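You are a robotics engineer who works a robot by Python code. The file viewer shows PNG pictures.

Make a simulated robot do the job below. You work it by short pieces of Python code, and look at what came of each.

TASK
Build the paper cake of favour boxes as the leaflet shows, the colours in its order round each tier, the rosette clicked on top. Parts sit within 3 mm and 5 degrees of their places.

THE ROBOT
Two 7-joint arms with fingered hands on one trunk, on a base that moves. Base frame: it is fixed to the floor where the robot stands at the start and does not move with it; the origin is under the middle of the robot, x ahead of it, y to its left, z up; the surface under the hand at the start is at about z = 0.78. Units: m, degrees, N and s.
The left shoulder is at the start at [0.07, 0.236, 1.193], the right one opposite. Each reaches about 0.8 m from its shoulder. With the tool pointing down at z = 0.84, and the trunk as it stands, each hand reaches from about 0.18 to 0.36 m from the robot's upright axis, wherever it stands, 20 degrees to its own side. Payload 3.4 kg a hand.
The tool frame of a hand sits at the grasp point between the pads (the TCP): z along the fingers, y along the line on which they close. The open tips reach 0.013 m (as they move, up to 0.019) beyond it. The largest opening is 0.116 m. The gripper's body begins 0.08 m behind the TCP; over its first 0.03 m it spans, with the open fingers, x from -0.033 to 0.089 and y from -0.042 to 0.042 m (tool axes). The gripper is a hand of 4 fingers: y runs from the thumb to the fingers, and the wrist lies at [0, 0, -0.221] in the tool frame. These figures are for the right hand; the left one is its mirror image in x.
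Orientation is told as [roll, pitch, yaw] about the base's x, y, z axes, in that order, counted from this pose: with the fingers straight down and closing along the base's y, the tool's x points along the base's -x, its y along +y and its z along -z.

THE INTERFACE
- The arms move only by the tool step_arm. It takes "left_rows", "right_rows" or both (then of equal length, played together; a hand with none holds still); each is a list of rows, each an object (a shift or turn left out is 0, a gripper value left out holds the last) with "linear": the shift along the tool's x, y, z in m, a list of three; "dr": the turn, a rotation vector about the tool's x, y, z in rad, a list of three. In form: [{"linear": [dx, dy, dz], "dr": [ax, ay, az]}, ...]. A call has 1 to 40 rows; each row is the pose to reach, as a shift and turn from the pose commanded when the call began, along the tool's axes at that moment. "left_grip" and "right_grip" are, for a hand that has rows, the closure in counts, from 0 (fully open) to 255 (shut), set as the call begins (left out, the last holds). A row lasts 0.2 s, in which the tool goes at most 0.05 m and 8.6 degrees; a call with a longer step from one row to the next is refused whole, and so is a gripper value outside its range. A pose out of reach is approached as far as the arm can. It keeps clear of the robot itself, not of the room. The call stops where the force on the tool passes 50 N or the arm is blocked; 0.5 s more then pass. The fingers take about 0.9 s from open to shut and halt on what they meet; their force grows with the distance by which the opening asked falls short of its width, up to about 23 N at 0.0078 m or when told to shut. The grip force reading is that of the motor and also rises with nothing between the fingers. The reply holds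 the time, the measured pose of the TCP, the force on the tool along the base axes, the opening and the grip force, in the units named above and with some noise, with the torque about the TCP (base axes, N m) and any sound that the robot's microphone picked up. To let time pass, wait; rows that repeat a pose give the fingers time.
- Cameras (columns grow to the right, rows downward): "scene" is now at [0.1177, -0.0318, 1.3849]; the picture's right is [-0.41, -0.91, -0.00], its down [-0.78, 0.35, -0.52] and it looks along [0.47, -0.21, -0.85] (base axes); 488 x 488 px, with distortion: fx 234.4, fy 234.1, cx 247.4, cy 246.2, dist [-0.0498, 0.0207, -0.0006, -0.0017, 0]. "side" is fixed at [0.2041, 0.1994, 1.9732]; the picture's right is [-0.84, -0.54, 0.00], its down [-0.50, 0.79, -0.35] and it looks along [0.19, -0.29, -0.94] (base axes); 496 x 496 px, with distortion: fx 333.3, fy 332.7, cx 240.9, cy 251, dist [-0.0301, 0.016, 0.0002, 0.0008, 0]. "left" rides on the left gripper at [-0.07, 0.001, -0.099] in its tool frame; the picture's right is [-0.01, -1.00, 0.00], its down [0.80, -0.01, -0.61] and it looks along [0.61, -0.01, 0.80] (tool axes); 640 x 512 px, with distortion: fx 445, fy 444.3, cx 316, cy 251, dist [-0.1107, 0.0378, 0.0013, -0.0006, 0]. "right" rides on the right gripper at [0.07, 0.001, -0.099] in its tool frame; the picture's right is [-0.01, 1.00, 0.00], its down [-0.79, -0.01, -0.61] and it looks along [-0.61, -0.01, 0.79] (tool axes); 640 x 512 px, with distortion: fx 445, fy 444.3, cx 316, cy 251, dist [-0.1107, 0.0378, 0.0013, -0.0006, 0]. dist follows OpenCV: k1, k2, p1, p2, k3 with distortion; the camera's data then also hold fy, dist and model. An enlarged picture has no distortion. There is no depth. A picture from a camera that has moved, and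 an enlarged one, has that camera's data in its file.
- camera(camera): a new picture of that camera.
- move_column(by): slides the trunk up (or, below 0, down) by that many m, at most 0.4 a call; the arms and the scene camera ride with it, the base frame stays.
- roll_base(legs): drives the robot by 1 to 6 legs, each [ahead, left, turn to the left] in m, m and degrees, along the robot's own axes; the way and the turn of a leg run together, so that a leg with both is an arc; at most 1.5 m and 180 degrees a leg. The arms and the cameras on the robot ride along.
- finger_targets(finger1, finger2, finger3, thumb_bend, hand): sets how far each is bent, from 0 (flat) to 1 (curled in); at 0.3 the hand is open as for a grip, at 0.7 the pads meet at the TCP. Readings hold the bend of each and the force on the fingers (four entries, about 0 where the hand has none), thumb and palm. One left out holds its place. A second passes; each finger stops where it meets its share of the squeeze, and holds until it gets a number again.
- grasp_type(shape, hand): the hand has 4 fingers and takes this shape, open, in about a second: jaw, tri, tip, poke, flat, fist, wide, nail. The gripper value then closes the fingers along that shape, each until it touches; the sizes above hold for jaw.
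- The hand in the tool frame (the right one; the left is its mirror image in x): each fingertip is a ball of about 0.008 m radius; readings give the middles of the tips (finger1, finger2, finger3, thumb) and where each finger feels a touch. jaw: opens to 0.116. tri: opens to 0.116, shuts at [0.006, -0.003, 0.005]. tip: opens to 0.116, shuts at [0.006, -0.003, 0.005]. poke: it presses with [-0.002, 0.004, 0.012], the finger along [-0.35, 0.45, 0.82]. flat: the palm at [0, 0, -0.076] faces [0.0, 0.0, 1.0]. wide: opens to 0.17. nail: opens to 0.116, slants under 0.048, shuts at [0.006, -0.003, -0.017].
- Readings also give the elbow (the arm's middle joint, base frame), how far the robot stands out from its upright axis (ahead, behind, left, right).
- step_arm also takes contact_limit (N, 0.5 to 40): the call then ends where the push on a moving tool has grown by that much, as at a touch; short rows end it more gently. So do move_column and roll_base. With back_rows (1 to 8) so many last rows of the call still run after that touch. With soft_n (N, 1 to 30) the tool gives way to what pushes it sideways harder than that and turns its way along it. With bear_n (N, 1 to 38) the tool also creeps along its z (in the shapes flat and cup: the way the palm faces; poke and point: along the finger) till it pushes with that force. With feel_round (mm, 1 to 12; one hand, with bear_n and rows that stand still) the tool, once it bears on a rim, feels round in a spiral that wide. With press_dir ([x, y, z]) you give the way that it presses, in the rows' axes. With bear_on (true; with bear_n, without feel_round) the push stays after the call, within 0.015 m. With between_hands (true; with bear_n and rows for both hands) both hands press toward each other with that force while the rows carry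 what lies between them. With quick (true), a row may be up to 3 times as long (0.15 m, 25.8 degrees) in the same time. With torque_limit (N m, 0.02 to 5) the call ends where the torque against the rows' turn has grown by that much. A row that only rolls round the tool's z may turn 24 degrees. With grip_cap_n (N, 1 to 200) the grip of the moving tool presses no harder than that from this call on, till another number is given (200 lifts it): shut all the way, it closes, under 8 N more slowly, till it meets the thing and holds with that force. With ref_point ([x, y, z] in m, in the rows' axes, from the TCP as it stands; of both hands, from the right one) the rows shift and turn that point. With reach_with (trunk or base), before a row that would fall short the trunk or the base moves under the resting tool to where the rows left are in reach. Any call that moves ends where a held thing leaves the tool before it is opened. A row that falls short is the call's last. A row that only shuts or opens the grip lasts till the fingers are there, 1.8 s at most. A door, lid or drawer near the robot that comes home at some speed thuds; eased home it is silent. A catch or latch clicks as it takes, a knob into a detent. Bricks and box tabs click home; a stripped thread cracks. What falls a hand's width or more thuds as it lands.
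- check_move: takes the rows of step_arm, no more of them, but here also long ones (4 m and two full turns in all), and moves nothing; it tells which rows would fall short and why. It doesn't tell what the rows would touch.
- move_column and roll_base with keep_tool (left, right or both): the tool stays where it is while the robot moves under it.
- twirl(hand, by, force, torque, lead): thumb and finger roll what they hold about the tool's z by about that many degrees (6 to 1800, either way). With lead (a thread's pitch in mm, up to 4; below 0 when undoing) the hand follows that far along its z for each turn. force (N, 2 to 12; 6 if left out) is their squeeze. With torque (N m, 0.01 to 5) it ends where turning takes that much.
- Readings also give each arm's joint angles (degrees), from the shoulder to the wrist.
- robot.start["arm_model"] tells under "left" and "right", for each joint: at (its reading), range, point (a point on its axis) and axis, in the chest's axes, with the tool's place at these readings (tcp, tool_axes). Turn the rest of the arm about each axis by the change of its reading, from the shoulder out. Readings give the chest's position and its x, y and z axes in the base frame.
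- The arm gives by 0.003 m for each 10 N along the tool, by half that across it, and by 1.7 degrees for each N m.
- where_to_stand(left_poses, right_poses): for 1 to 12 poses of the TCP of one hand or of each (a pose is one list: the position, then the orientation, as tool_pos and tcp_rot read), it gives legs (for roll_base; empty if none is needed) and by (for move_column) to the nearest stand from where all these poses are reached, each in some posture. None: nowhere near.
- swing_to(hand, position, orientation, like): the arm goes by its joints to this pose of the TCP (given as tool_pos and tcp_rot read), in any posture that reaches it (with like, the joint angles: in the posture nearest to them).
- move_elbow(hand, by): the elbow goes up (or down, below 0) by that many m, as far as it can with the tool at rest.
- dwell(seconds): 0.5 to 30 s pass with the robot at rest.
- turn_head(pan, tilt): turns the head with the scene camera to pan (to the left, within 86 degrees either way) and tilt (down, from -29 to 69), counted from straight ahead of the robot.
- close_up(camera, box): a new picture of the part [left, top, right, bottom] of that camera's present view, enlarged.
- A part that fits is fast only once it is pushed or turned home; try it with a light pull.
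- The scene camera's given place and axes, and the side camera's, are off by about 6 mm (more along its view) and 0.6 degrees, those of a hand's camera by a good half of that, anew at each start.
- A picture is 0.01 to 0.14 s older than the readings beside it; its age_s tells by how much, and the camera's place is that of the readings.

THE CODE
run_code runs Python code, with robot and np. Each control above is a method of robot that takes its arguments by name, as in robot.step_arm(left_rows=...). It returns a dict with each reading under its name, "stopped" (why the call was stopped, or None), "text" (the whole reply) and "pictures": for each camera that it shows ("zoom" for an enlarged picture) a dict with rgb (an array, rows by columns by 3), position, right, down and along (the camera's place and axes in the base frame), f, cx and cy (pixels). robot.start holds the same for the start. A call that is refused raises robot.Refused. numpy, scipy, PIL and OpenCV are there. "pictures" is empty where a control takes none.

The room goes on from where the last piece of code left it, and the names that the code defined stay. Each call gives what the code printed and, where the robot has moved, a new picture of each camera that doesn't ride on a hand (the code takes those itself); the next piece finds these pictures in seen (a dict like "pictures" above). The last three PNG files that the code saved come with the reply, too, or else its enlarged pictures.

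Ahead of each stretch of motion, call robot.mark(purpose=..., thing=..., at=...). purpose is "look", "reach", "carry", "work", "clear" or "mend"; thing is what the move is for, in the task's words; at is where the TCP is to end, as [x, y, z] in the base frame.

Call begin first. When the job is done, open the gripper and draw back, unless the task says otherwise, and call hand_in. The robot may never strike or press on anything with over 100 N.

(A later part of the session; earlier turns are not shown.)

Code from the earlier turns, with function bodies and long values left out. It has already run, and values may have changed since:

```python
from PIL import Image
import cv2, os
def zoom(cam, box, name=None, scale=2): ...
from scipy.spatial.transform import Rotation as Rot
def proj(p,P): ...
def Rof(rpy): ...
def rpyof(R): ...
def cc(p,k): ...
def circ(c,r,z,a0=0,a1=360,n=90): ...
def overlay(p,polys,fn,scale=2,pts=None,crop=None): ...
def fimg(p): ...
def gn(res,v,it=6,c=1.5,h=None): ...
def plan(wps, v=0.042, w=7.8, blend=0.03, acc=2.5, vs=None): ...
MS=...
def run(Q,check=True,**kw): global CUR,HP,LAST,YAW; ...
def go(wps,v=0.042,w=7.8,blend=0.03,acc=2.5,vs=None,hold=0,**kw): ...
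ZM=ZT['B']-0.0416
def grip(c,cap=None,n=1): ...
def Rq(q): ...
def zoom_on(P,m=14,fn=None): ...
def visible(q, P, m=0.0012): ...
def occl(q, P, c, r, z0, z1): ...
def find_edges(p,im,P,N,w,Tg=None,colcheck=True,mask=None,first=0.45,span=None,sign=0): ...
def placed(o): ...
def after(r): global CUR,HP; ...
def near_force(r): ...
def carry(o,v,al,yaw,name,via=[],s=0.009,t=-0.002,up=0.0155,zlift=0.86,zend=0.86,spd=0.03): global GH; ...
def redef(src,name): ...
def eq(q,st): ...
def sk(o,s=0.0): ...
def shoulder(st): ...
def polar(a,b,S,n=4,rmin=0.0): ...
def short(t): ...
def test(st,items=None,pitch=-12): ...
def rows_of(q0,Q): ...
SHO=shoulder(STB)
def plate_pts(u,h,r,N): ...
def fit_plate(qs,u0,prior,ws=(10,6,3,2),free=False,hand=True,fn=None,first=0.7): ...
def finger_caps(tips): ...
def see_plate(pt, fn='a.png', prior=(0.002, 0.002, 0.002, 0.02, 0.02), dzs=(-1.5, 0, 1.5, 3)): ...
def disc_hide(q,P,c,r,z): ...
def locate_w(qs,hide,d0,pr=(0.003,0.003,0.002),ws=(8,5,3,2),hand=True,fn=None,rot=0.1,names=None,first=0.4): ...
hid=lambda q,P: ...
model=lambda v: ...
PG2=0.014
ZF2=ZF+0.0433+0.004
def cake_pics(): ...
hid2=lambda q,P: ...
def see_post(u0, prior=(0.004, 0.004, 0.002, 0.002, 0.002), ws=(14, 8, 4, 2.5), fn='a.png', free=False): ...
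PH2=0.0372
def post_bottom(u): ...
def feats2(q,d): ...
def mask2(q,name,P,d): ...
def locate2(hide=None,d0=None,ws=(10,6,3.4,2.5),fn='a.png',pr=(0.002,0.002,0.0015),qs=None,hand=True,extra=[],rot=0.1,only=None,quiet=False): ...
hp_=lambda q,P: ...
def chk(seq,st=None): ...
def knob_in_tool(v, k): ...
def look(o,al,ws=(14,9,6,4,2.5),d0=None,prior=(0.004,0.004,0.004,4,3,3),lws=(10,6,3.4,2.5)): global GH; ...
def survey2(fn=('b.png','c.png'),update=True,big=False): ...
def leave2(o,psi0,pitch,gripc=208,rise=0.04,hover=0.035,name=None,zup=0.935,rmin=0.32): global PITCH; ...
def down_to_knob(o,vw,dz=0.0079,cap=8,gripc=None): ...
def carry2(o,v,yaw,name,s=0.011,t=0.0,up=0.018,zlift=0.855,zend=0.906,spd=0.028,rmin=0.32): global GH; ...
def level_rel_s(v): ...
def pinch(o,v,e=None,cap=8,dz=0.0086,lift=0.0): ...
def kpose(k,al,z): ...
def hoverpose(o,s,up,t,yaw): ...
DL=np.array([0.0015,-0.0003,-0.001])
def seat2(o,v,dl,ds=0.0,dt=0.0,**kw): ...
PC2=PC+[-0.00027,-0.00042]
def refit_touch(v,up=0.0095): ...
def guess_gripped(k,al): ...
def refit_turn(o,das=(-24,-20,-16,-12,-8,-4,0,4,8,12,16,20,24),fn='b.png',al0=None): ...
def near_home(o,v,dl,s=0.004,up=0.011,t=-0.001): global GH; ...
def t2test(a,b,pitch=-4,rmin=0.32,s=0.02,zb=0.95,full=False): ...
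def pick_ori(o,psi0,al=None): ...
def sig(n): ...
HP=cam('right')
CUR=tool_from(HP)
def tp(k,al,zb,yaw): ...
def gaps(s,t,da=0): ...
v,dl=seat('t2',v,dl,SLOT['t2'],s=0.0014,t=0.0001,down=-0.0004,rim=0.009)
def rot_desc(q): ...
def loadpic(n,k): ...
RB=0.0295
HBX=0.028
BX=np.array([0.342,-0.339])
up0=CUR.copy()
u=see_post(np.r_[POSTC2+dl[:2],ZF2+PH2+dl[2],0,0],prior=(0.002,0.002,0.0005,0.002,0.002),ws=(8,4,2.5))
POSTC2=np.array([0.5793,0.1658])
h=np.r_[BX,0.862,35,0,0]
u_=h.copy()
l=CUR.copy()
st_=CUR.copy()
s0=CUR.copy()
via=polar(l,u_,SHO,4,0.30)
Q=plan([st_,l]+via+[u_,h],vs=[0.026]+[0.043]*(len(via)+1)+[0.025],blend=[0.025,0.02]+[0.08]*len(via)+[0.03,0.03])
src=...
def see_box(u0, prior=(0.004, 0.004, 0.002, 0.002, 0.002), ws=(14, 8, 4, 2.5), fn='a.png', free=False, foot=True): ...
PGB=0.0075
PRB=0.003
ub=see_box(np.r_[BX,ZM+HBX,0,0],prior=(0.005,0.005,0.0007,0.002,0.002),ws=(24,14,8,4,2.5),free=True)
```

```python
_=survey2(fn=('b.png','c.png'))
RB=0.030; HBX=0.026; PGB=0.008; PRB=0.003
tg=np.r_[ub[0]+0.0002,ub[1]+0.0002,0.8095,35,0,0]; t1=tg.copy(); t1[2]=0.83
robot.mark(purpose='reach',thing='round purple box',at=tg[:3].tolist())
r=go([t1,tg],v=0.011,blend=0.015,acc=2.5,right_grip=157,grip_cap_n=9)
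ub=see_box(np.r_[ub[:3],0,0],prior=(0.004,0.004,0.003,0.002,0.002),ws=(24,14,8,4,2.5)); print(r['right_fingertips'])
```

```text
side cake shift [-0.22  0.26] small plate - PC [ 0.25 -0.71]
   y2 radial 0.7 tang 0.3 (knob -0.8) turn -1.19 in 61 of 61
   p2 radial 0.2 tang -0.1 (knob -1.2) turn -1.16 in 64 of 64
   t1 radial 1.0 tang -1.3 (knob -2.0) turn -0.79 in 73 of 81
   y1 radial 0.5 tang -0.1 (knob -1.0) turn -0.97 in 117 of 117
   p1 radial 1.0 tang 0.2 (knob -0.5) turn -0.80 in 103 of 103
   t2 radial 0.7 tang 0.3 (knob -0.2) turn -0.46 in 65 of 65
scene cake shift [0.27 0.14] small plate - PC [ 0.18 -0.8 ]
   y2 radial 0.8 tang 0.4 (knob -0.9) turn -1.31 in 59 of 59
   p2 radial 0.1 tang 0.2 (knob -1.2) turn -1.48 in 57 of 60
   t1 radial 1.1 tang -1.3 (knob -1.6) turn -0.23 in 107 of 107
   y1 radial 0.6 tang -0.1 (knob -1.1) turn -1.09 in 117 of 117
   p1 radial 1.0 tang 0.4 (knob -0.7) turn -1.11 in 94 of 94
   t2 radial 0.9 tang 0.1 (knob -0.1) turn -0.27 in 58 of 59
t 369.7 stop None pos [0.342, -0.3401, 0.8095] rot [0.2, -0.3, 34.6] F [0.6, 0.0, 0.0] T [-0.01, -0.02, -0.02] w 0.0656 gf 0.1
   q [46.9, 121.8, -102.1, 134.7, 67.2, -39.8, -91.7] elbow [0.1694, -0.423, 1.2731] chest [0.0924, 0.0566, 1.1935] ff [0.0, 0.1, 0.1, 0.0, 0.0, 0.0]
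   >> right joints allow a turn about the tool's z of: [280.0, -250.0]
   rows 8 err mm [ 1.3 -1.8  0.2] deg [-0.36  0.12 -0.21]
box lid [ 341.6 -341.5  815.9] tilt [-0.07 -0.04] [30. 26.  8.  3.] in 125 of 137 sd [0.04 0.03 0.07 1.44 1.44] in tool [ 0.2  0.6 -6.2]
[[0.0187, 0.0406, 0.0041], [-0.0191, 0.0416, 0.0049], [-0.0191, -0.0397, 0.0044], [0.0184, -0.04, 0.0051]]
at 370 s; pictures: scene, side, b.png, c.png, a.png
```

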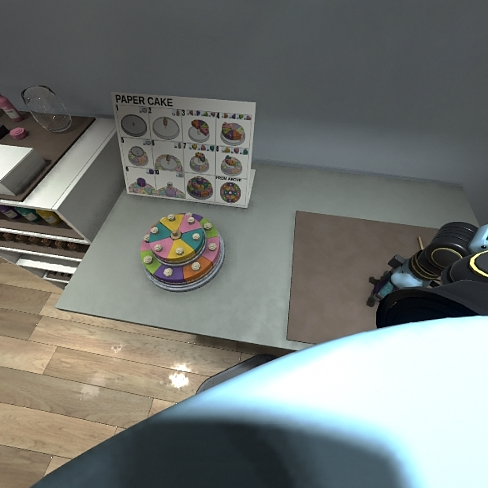

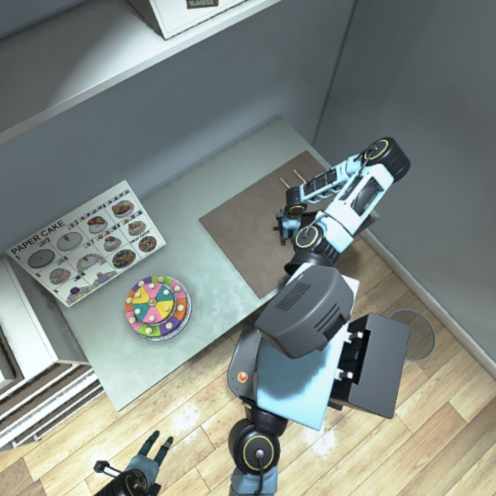

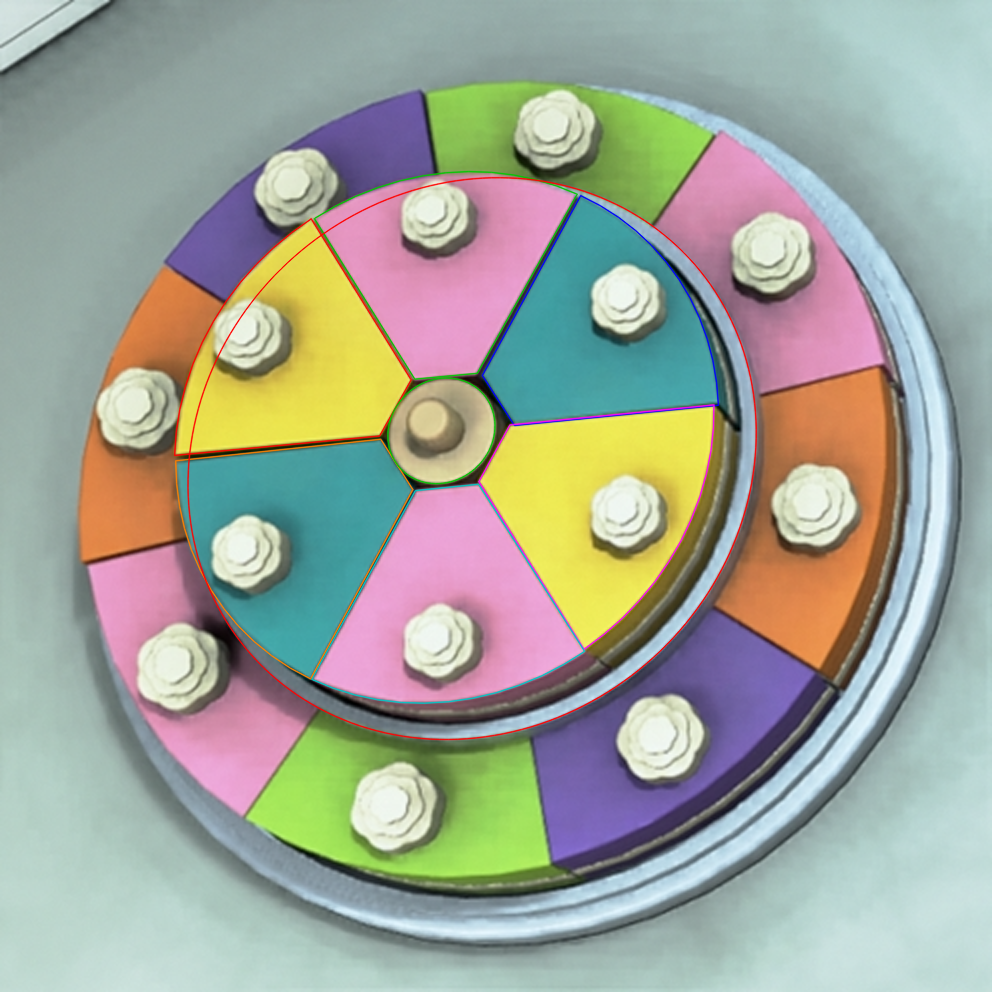

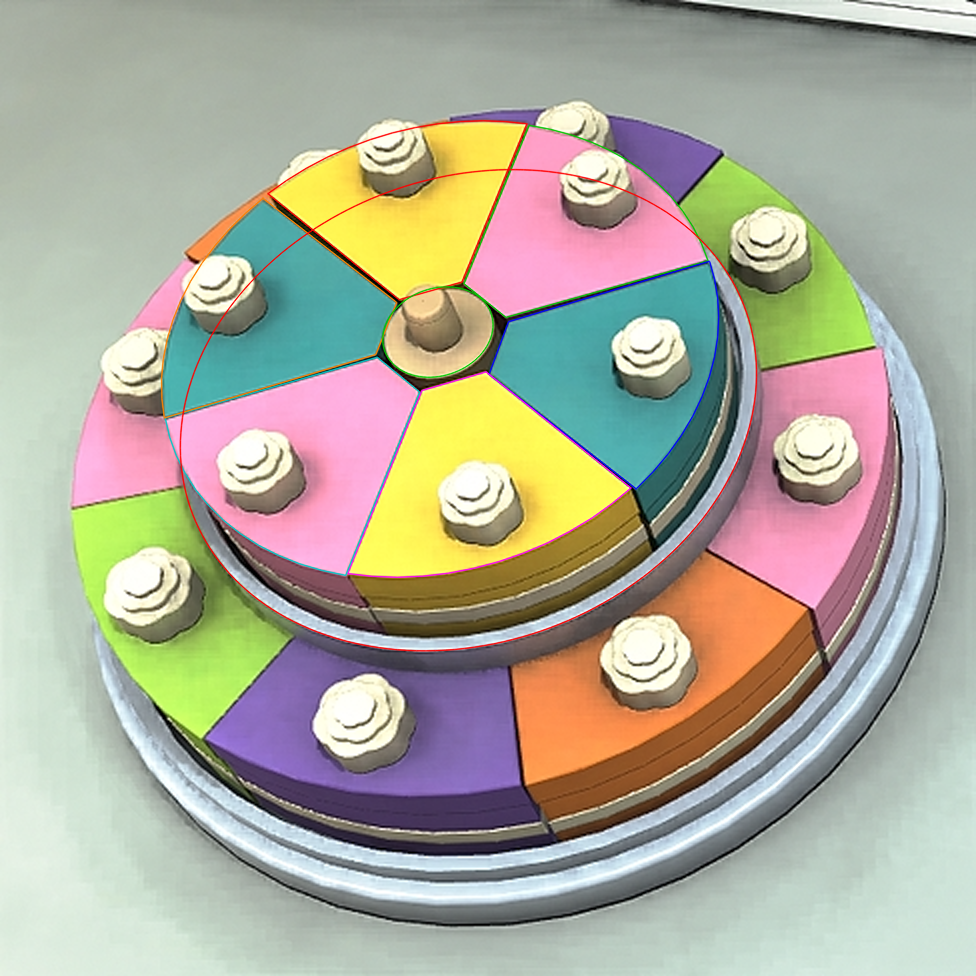

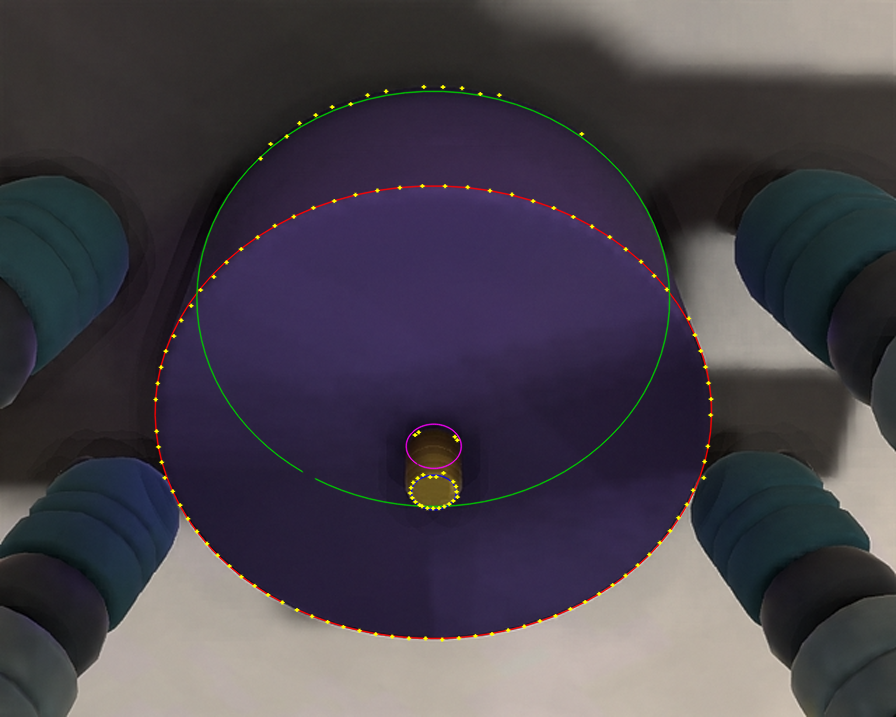

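```python
HBX=0.027
r=grip(255,8,3)
ub=see_box(np.r_[ub[:3],0,0],prior=(0.003,0.003,0.002,0.01,0.01),ws=(14,8,4,2.5))
```

```text
t 371.1 stop None pos [0.342, -0.3402, 0.8095] rot [0.1, -0.3, 34.6] F [0.1, -0.1, 0.5] T [-0.02, 0.0, 0.02] w 0.0438 gf 8.0
   q [46.8, 121.8, -102.1, 134.7, 67.2, -39.7, -91.7] elbow [0.1694, -0.423, 1.2731] chest [0.0924, 0.0566, 1.1935] ff [6.5, 6.7, 6.0, 0.1, 7.1, 0.0]
   >> right joints allow a turn about the tool's z of: [280.0, -250.0]
    right_touch: [[0.0167, 0.0259, 0.0044], [-0.0164, 0.0257, 0.005], [-0.0152, -0.0257, 0.0042], [0.016, -0.0256, 0.0048]]
   tips [[0.0189, 0.0311, 0.0053], [-0.0189, 0.0312, 0.0055], [-0.0197, -0.0296, 0.0052], [0.0188, -0.0305, 0.0056]]
box lid [ 341.7 -341.3  815.9] tilt [-0.26 -0.29] [30. 27.  8.  3.] in 121 of 127 sd [0.04 0.04 0.08 2.07 1.82] in tool [-0.1  1.  -6.3]
at 371 s; pictures: scene, side, a.png
```

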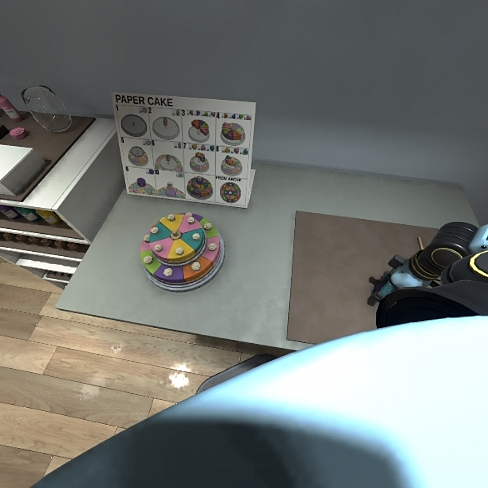

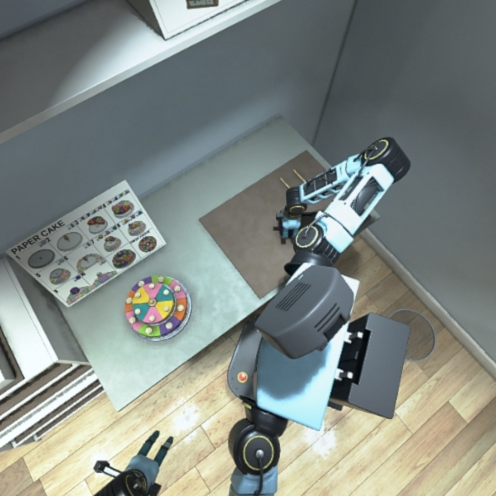

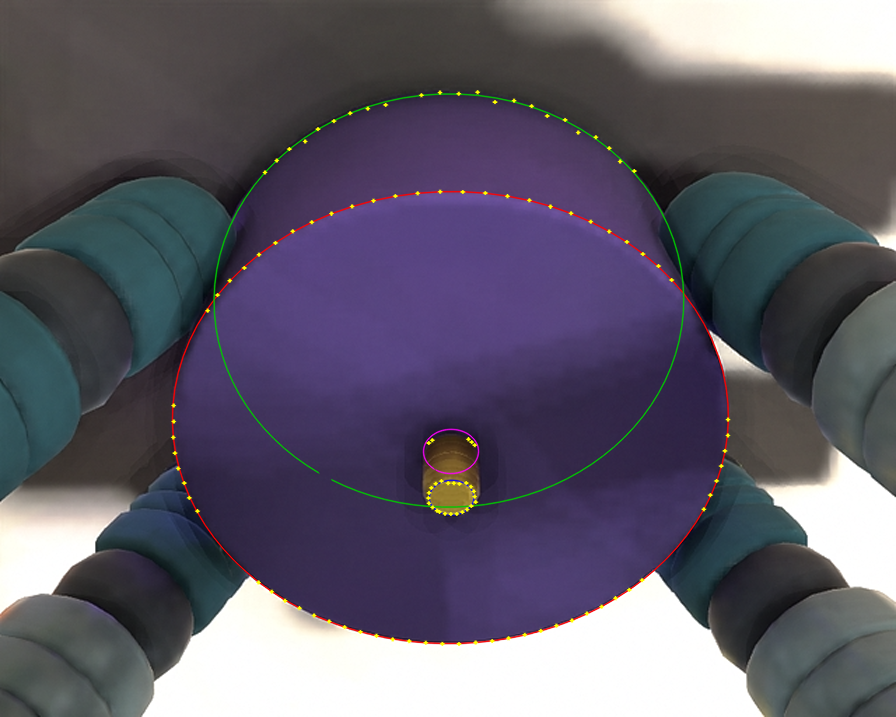

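```python
def boxrel(u):
    R=Rq(CUR); return R.T@(u[:3]-CUR[:3]),R.T@Rot.from_rotvec([u[3],u[4],0]).as_matrix()[:,2]
def boxunrel(b,q=None):
    q=CUR if q is None else q; R=Rq(q); n=R@b[1]; return np.r_[q[:3]+R@b[0],-n[1],n[0]]
def level_for(b,P,yaw):
    # tool pose that puts the lid's centre at P with the axis upright
    R=Rof([0,0,yaw]); n=R@b[1]; ax=np.cross(n,[0,0,1.]); R=Rot.from_rotvec(ax).as_matrix()@R; e=rpyof(R)
    return np.r_[np.array(P)-R@b[0],e[2]+360*np.round((yaw-e[2])/360),e[0],e[1]]
ub0=ub.copy(); ub0[3:5]=0; BH=boxrel(ub0)
ZPT=ZF2+PH2-0.0004
hov=level_for(BH,np.r_[POSTC2,ZPT+PG2+0.009+HBX]+DL,38.3); u_=hov.copy(); u_[2]+=0.014
l=CUR.copy(); l[2]+=0.04; via=polar(l,u_,SHO,4,0.28)
for q,f in zip(via,(0.4,0.85,1.0)): q[2]=l[2]+(u_[2]-l[2])*f
Q=plan([CUR,l]+via+[u_,hov],vs=[0.02]+[0.036]*(len(via)+1)+[0.012],w=6.5,blend=[0.018,0.025]+[0.08]*len(via)+[0.012,0.012],acc=3)
print(len(Q),np.round(Q[::2,:3],3).tolist())
robot.mark(purpose='carry',thing='round purple box',at=level_for(BH,np.r_[POSTC2,ZPT+HBX],38.3)[:3].tolist())
r=run(Q)
def look_box(d0=None,lws=(10,6,3.4,2.5)):
    global BH
    u=see_box(boxunrel(BH),prior=(0.003,0.003,0.002,0.02,0.02),ws=(14,8,4,2.5),fn='b.png'); BH=boxrel(u)
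    dl=locate2(lambda q,P:occl(q,P,u[:3],RB+0.0015,u[2]-HBX,u[2]),d0=d0,ws=lws,extra=[circ(u,RB,u[2])])
    bot=u[:3]-Rot.from_rotvec([u[3],u[4],0]).as_matrix()[:,2]*HBX
    print('box bottom from post top mm',np.round((bot-dl-np.r_[POSTC2,ZPT])*1000,1)); return u,dl
ub,dl=look_box()
```

```text
23 [[0.342, -0.342, 0.813], [0.344, -0.341, 0.839], [0.396, -0.321, 0.867], [0.449, -0.281, 0.89], [0.477, -0.221, 0.912], [0.505, -0.158, 0.926], [0.536, -0.095, 0.933], [0.559, -0.028, 0.937], [0.57, 0.041, 0.938], [0.576, 0.112, 0.938], [0.581, 0.165, 0.932], [0.581, 0.165, 0.924]]
t 376.7 stop None pos [0.5792, 0.1674, 0.9247] rot [0.0, 0.2, 38.5] F [-1.0, 0.3, 0.4] T [0.0, 0.01, 0.0] w 0.0438 gf 7.7
   q [72.5, 8.5, -74.7, 74.5, 69.8, -97.0, -54.1] elbow [0.4677, -0.1194, 1.1183] chest [0.0945, 0.0585, 1.1942] ff [7.4, 8.0, 7.4, 0.0, 7.9, 0.1]
   >> right joints allow a turn about the tool's z of: [240.0, -120.0]
    right_touch: [[0.016, 0.0252, 0.0053], [-0.0156, 0.025, 0.0052], [-0.0158, -0.0249, 0.0054], [0.0174, -0.025, 0.0045]]
   rows 23 err mm [-1.2  3.  -0.8] deg [ 0.23 -0.08  0.34]
box lid [579.7 168.  929.6] tilt [-0.21  0.25] [30. 27.  8.  3.] in 107 of 108 sd [0.04 0.04 0.08 2.34 2.07] in tool [ 0.1  0.5 -6.6]
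map->cam mm [ 1.2  -0.24 -0.52] deg [ 0.07 -0.02  0.09] sd [0.03 0.03 0.07] V1 5/5 G2 16/16 p2 13/18 t1 26/26 y1 25/26 rim out 6/6 V2 12/12 G1 16/16 p1 17/17
box bottom from post top mm [-0.9  2.4 22. ]
at 377 s; pictures: scene, side, b.png, a.png
```

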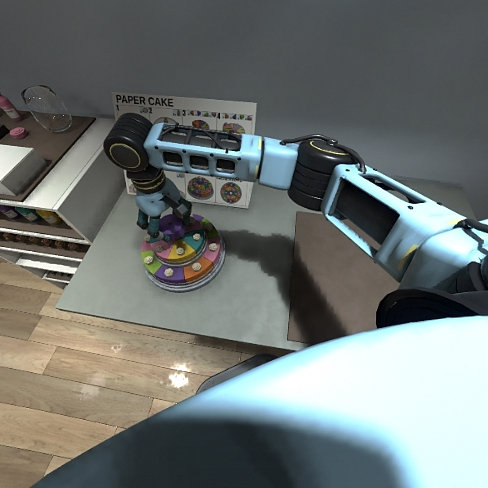

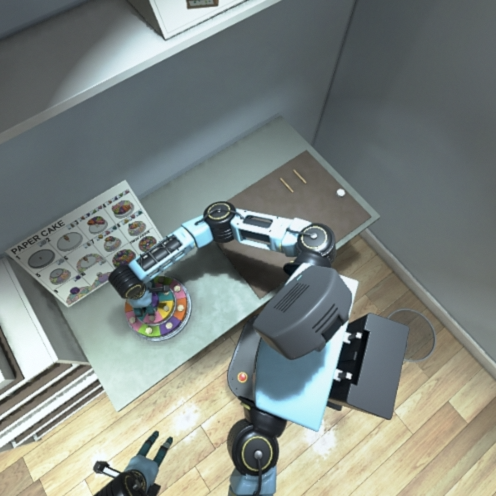

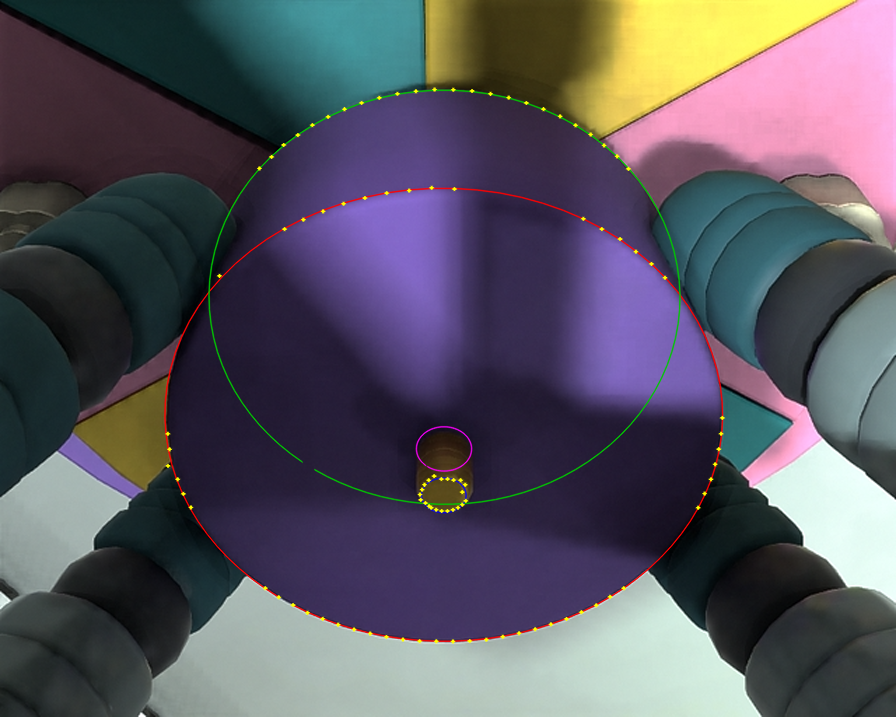

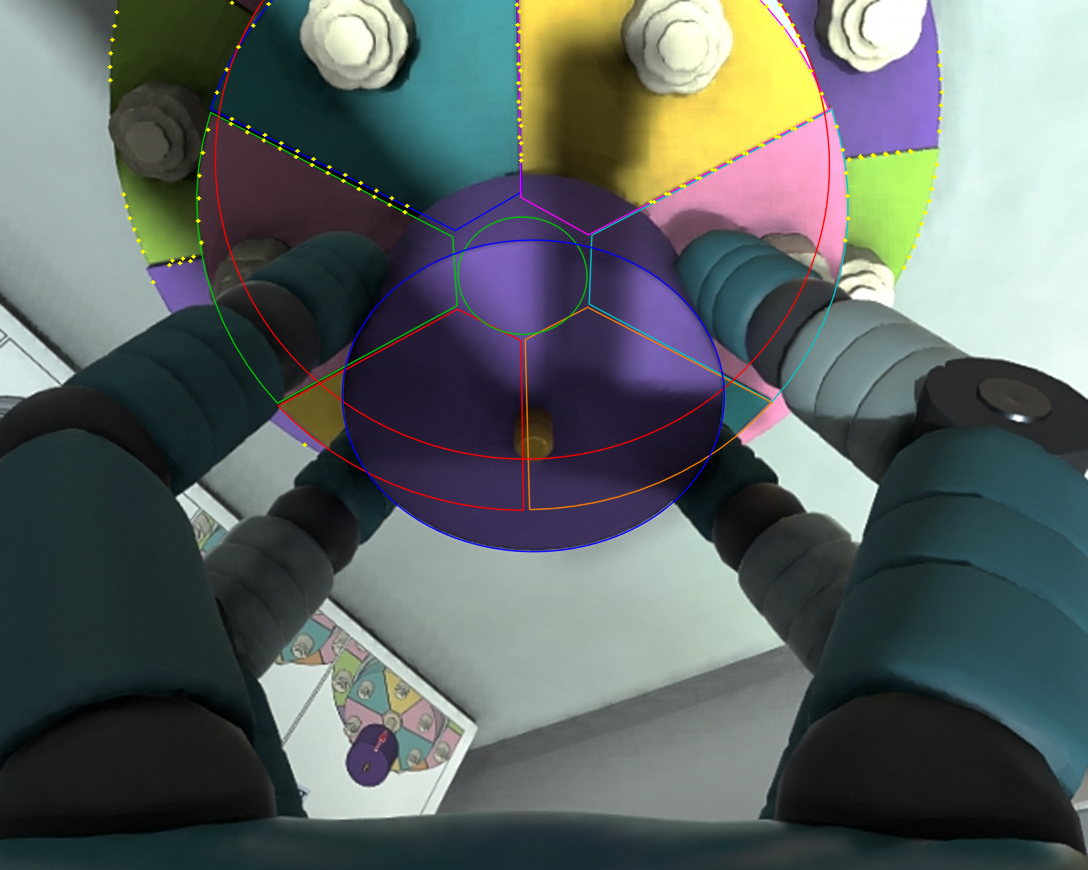

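```python
a=level_for(BH,np.r_[POSTC2,ZPT+PG2+0.0025+HBX]+dl,CUR[3])
r=run(plan([CUR,a],v=0.003,w=1,acc=1),contact_limit=3)
ub,dl=look_box(dl)
```

```text
t 378.0 stop None pos [0.5815, 0.1663, 0.9173] rot [-0.2, -0.6, 38.5] F [0.1, 0.6, -0.1] T [-0.01, 0.0, -0.01] w 0.0438 gf 7.9
   q [71.8, 9.3, -75.0, 75.4, 69.0, -96.0, -54.1] elbow [0.4686, -0.1229, 1.1174] chest [0.0945, 0.0585, 1.1942] ff [7.4, 7.7, 8.4, 0.0, 7.5, 0.0]
   >> right joints allow a turn about the tool's z of: [240.0, -120.0]
    right_touch: [[0.0162, 0.026, 0.0051], [-0.0155, 0.0254, 0.0049], [-0.0163, -0.0254, 0.0047], [0.0157, -0.0248, 0.005]]
   rows 4 err mm [ 1.1 -0.1 -0.3] deg [-0.   -0.21 -0.23]
box lid [581.8 165.4 923.8] tilt [ 0.03 -0.29] [30. 27.  8.  3.] in 109 of 109 sd [0.04 0.04 0.08 2.27 2.06] in tool [ 0.   0.4 -6.5]
map->cam mm [ 2.1  -0.39 -0.2 ] deg [-0.   -0.01  0.09] sd [0.03 0.03 0.07] rim out 8/8 G2 14/17 p2 12/17 t1 34/34 y1 31/35 V2 12/12 G1 15/15 p1 17/17
box bottom from post top mm [ 0.5 -0.  15.9]
at 378 s; pictures: scene, side, b.png, a.png
```

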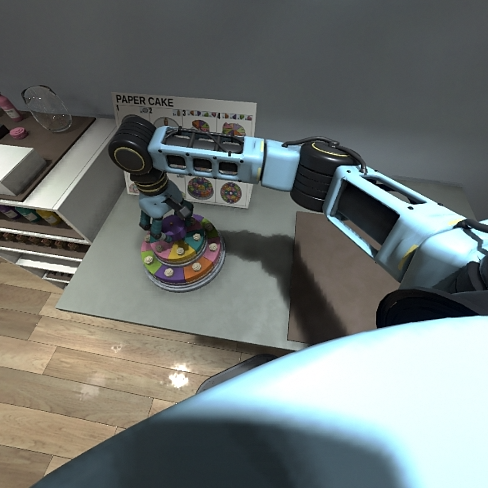

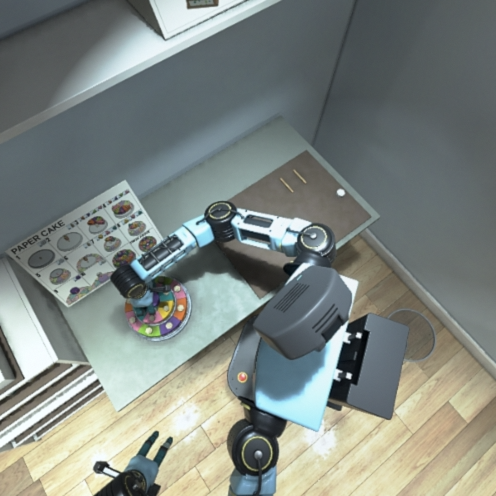

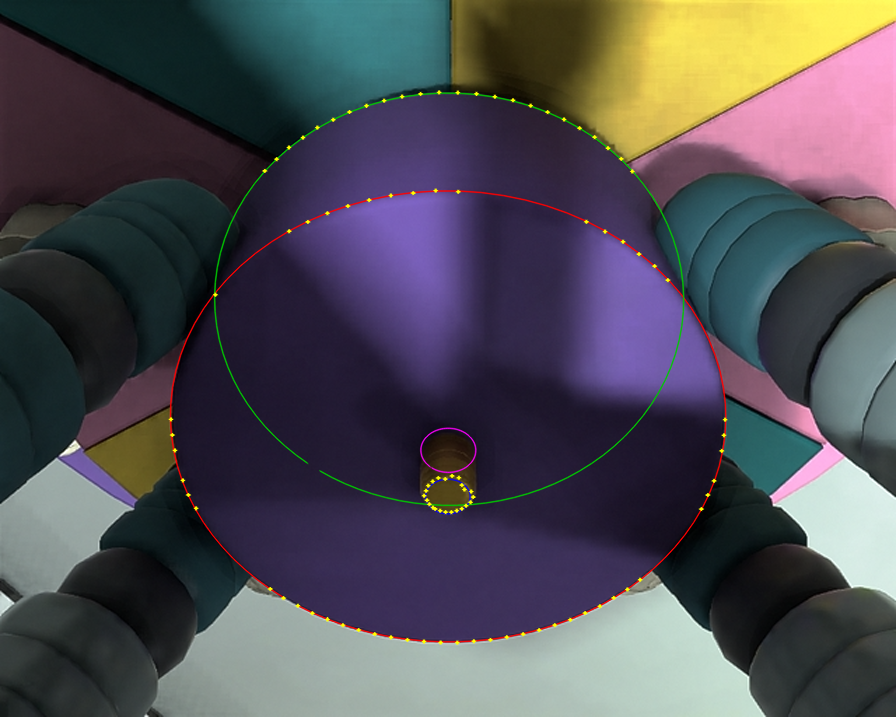

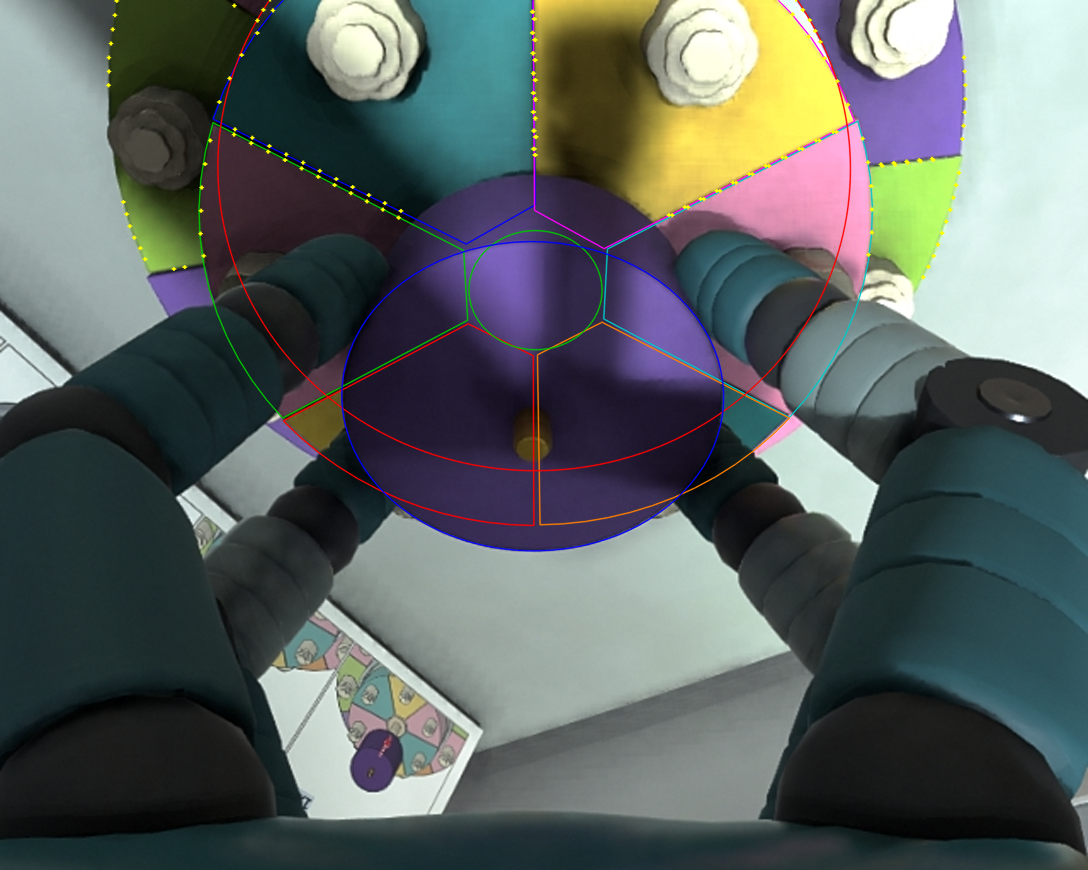

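```python
R=Rq(CUR); W=[np.array([-0.0003,0,-z]) for z in (0.002,0.005,0.009,0.0125,0.015,0.0165,0.0172)]
r=robot.step_arm(right_rows=[{'linear':(R.T@x).tolist(),'dr':[0,0,0]} for x in W],contact_limit=3); after(r)
print([l for l in r['text'].split('\n') if 'sound' in l.lower() or 'click' in l.lower() or 'heard' in l.lower()])
ub,dl=look_box(dl)
```

```text
t 380.0 stop None pos [0.5808, 0.1639, 0.9015] rot [-0.2, -0.6, 38.5] F [0.7, 0.3, 2.3] T [-0.03, -0.03, -0.02] w 0.0438 gf 8.1
   q [70.3, 9.3, -75.8, 74.7, 67.9, -94.4, -54.6] elbow [0.4665, -0.122, 1.1112] chest [0.0943, 0.0583, 1.1943] ff [7.8, 7.5, 8.4, 0.0, 7.8, 0.0]
   >> right joints allow a turn about the tool's z of: [250.0, -120.0]
    right_touch: [[0.0166, 0.0258, 0.0052], [-0.0162, 0.0247, 0.0048], [-0.0153, -0.024, 0.0055], [0.0165, -0.0251, 0.0045]]
[]
box lid [580.2 164.8 907.7] tilt [-0.08 -0.17] [30. 27.  8.  3.] in 107 of 107 sd [0.04 0.04 0.08 2.28 2.07] in tool [-0.1  0.4 -6.6]
map->cam mm [ 0.35 -0.26 -0.29] deg [0.03 0.01 0.02] sd [0.03 0.03 0.05] rim out 8/8 G2 7/15 P2 3/3 p2 9/12 t1 29/29 y1 27/29 V2 11/11 G1 15/15 p1 13/13 y2 6/6 t2 7/7
box bottom from post top mm [ 0.6 -0.8 -0.1]
at 380 s; pictures: scene, side, b.png, a.png
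```

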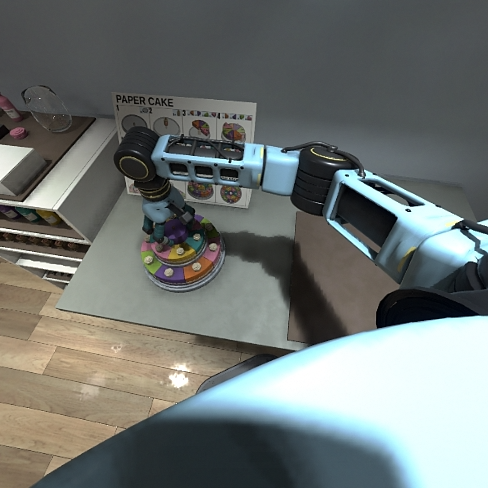

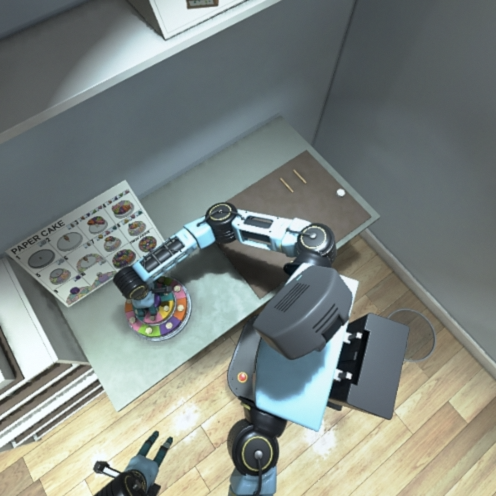

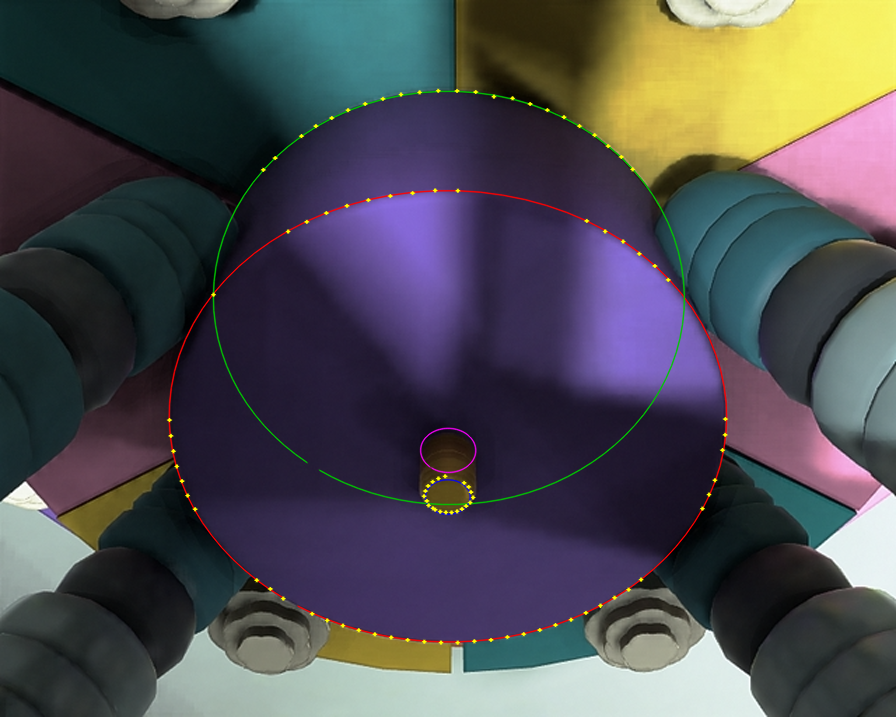

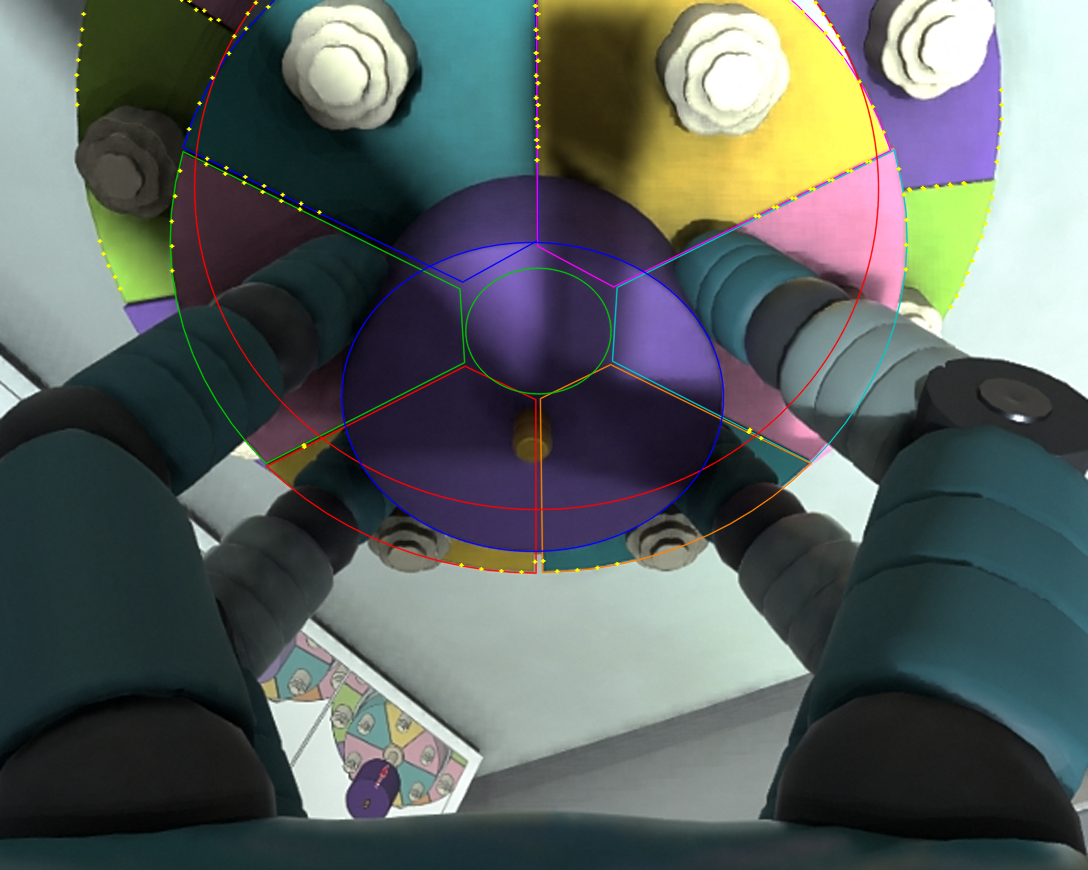

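```python
BOXC=(ub[:3]-dl).copy(); print(BOXC)
qs=cc(zoom('side',[320,172,360,212]),'side'); overlay(qs,[circ((0.243,-0.60),0.0135,ZM),circ((0.243,-0.60),0.0135,ZM+0.01)],'a.png',scale=1.5)
q=zoom('scene',[120,160,260,212],'b.png',2)
# earlier hand pictures that show the rosette
cand=[]
for i,(p_,R_,hp) in enumerate(MS):
    h=cc(hp,'right'); X=np.array([[0.243,-0.60,ZM+0.008]]); d=((X-h['position'])@h['along'])[0]; uv=proj(h,X)[0]
    if 0.05<d<0.4 and 20<uv[0]<620 and 10<uv[1]<470: cand.append(i); print(i,np.round(h['position'],3),round(d,3),np.round(uv))
```

```text
[0.5798 0.1651 0.908 ]
1 [ 0.174 -0.424  0.988] 0.258 [436. 295.]
2 [ 0.162 -0.519  0.979] 0.199 [156. 162.]
3 [ 0.157 -0.517  0.928] 0.162 [118. 240.]
4 [ 0.157 -0.517  0.928] 0.162 [118. 240.]
25 [ 0.315 -0.381  0.966] 0.279 [336. 351.]
26 [ 0.312 -0.379  0.944] 0.263 [345. 380.]
27 [ 0.312 -0.379  0.944] 0.263 [346. 379.]
28 [ 0.312 -0.379  0.944] 0.263 [346. 380.]
35 [ 0.248 -0.255  0.966] 0.335 [473. 439.]
36 [ 0.251 -0.252  0.944] 0.321 [474. 466.]
37 [ 0.249 -0.251  0.947] 0.324 [474. 463.]
38 [ 0.249 -0.251  0.947] 0.324 [473. 463.]
39 [ 0.248 -0.252  0.946] 0.323 [475. 462.]
45 [ 0.435 -0.35   0.971] 0.329 [226. 424.]
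46 [ 0.437 -0.35   0.945] 0.309 [217. 459.]
47 [ 0.437 -0.35   0.945] 0.309 [217. 459.]
48 [ 0.437 -0.35   0.943] 0.308 [218. 460.]
51 [ 0.209 -0.344  0.969] 0.277 [512. 353.]
52 [ 0.213 -0.347  0.943] 0.255 [522. 388.]
53 [ 0.213 -0.346  0.943] 0.255 [522. 389.]
54 [ 0.213 -0.345  0.944] 0.257 [521. 390.]
72 [ 0.348 -0.339  0.993] 0.294 [555. 348.]
73 [ 0.486 -0.509  0.993] 0.3 [164. 358.]
74 [ 0.485 -0.507  0.993] 0.3 [167. 356.]
77 [ 0.485 -0.5    0.917] 0.243 [143. 462.]
78 [ 0.485 -0.5    0.917] 0.243 [143. 461.]
81 [ 0.524 -0.425  0.973] 0.3 [ 36. 401.]
87 [ 0.298 -0.482  0.963] 0.195 [140. 198.]
88 [ 0.297 -0.482  0.939] 0.176 [123. 229.]
89 [ 0.297 -0.482  0.937] 0.175 [119. 233.]
90 [ 0.298 -0.481  0.938] 0.175 [120. 233.]
94 [ 0.558 -0.301  0.916] 0.396 [117. 375.]
95 [ 0.557 -0.302  0.916] 0.394 [116. 375.]
96 [ 0.557 -0.303  0.916] 0.394 [116. 375.]
123 [ 0.115 -0.53   0.962] 0.218 [390. 247.]
124 [ 0.117 -0.531  0.937] 0.197 [392. 276.]
125 [ 0.117 -0.53   0.937] 0.198 [390. 279.]
126 [ 0.117 -0.53   0.936] 0.198 [390. 279.]
at 380 s; pictures: a.png, b.png
```

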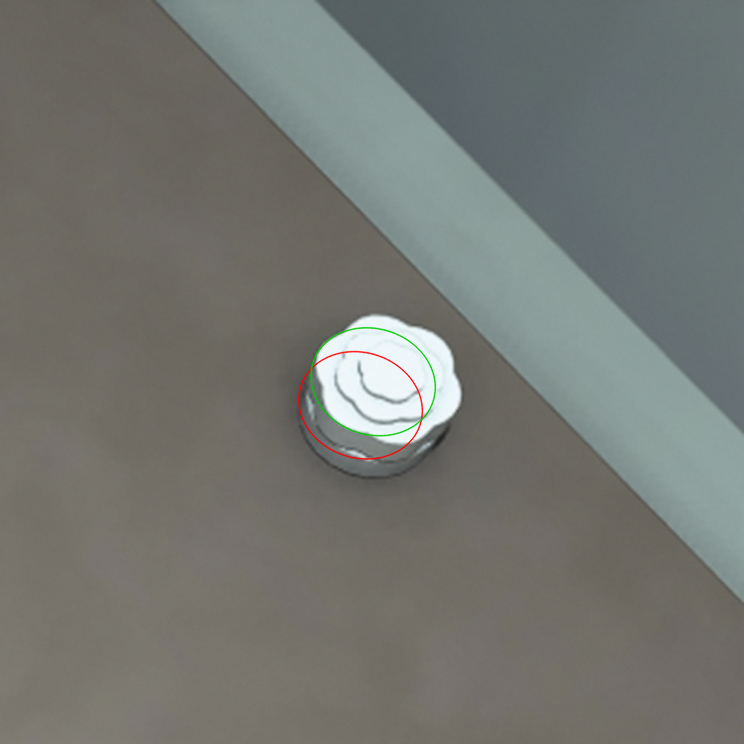

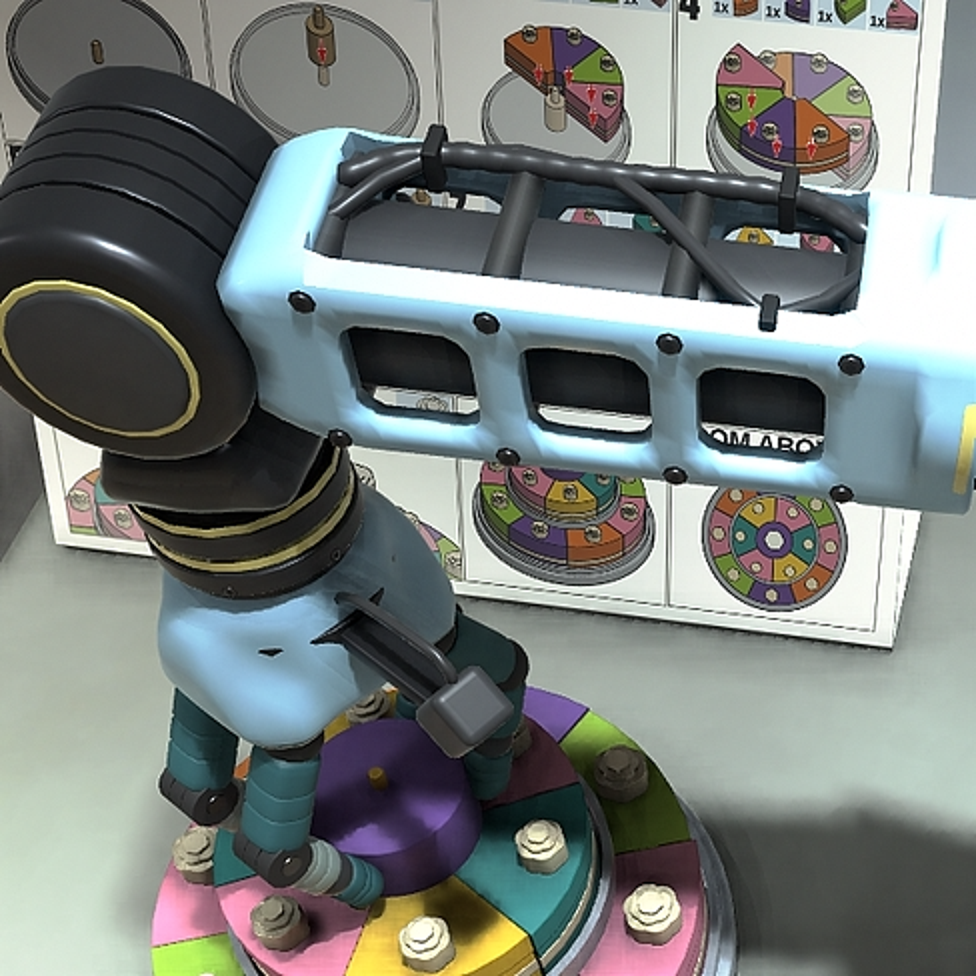

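```python
ims=[]; RP={}
for i in (2,3,87,88,73,123,124,25):
    h=cc(MS[i][2],'right'); uv=proj(h,np.array([[0.241,-0.602,ZM+0.01]]))[0]; RP[i]=h
    x0,y0=int(uv[0])-60,int(uv[1])-60; im=np.asarray(h['rgb']).astype(np.uint8)[max(0,y0):y0+120,max(0,x0):x0+120]; im=cv2.resize(im,(360,360),interpolation=cv2.INTER_CUBIC); cv2.putText(im,str(i),(5,20),0,0.7,(255,0,0),2); ims.append(im)
Image.fromarray(np.vstack([np.hstack(ims[:4]),np.hstack(ims[4:])])).save('a.png')
```

```text
at 380 s; pictures: a.png
```

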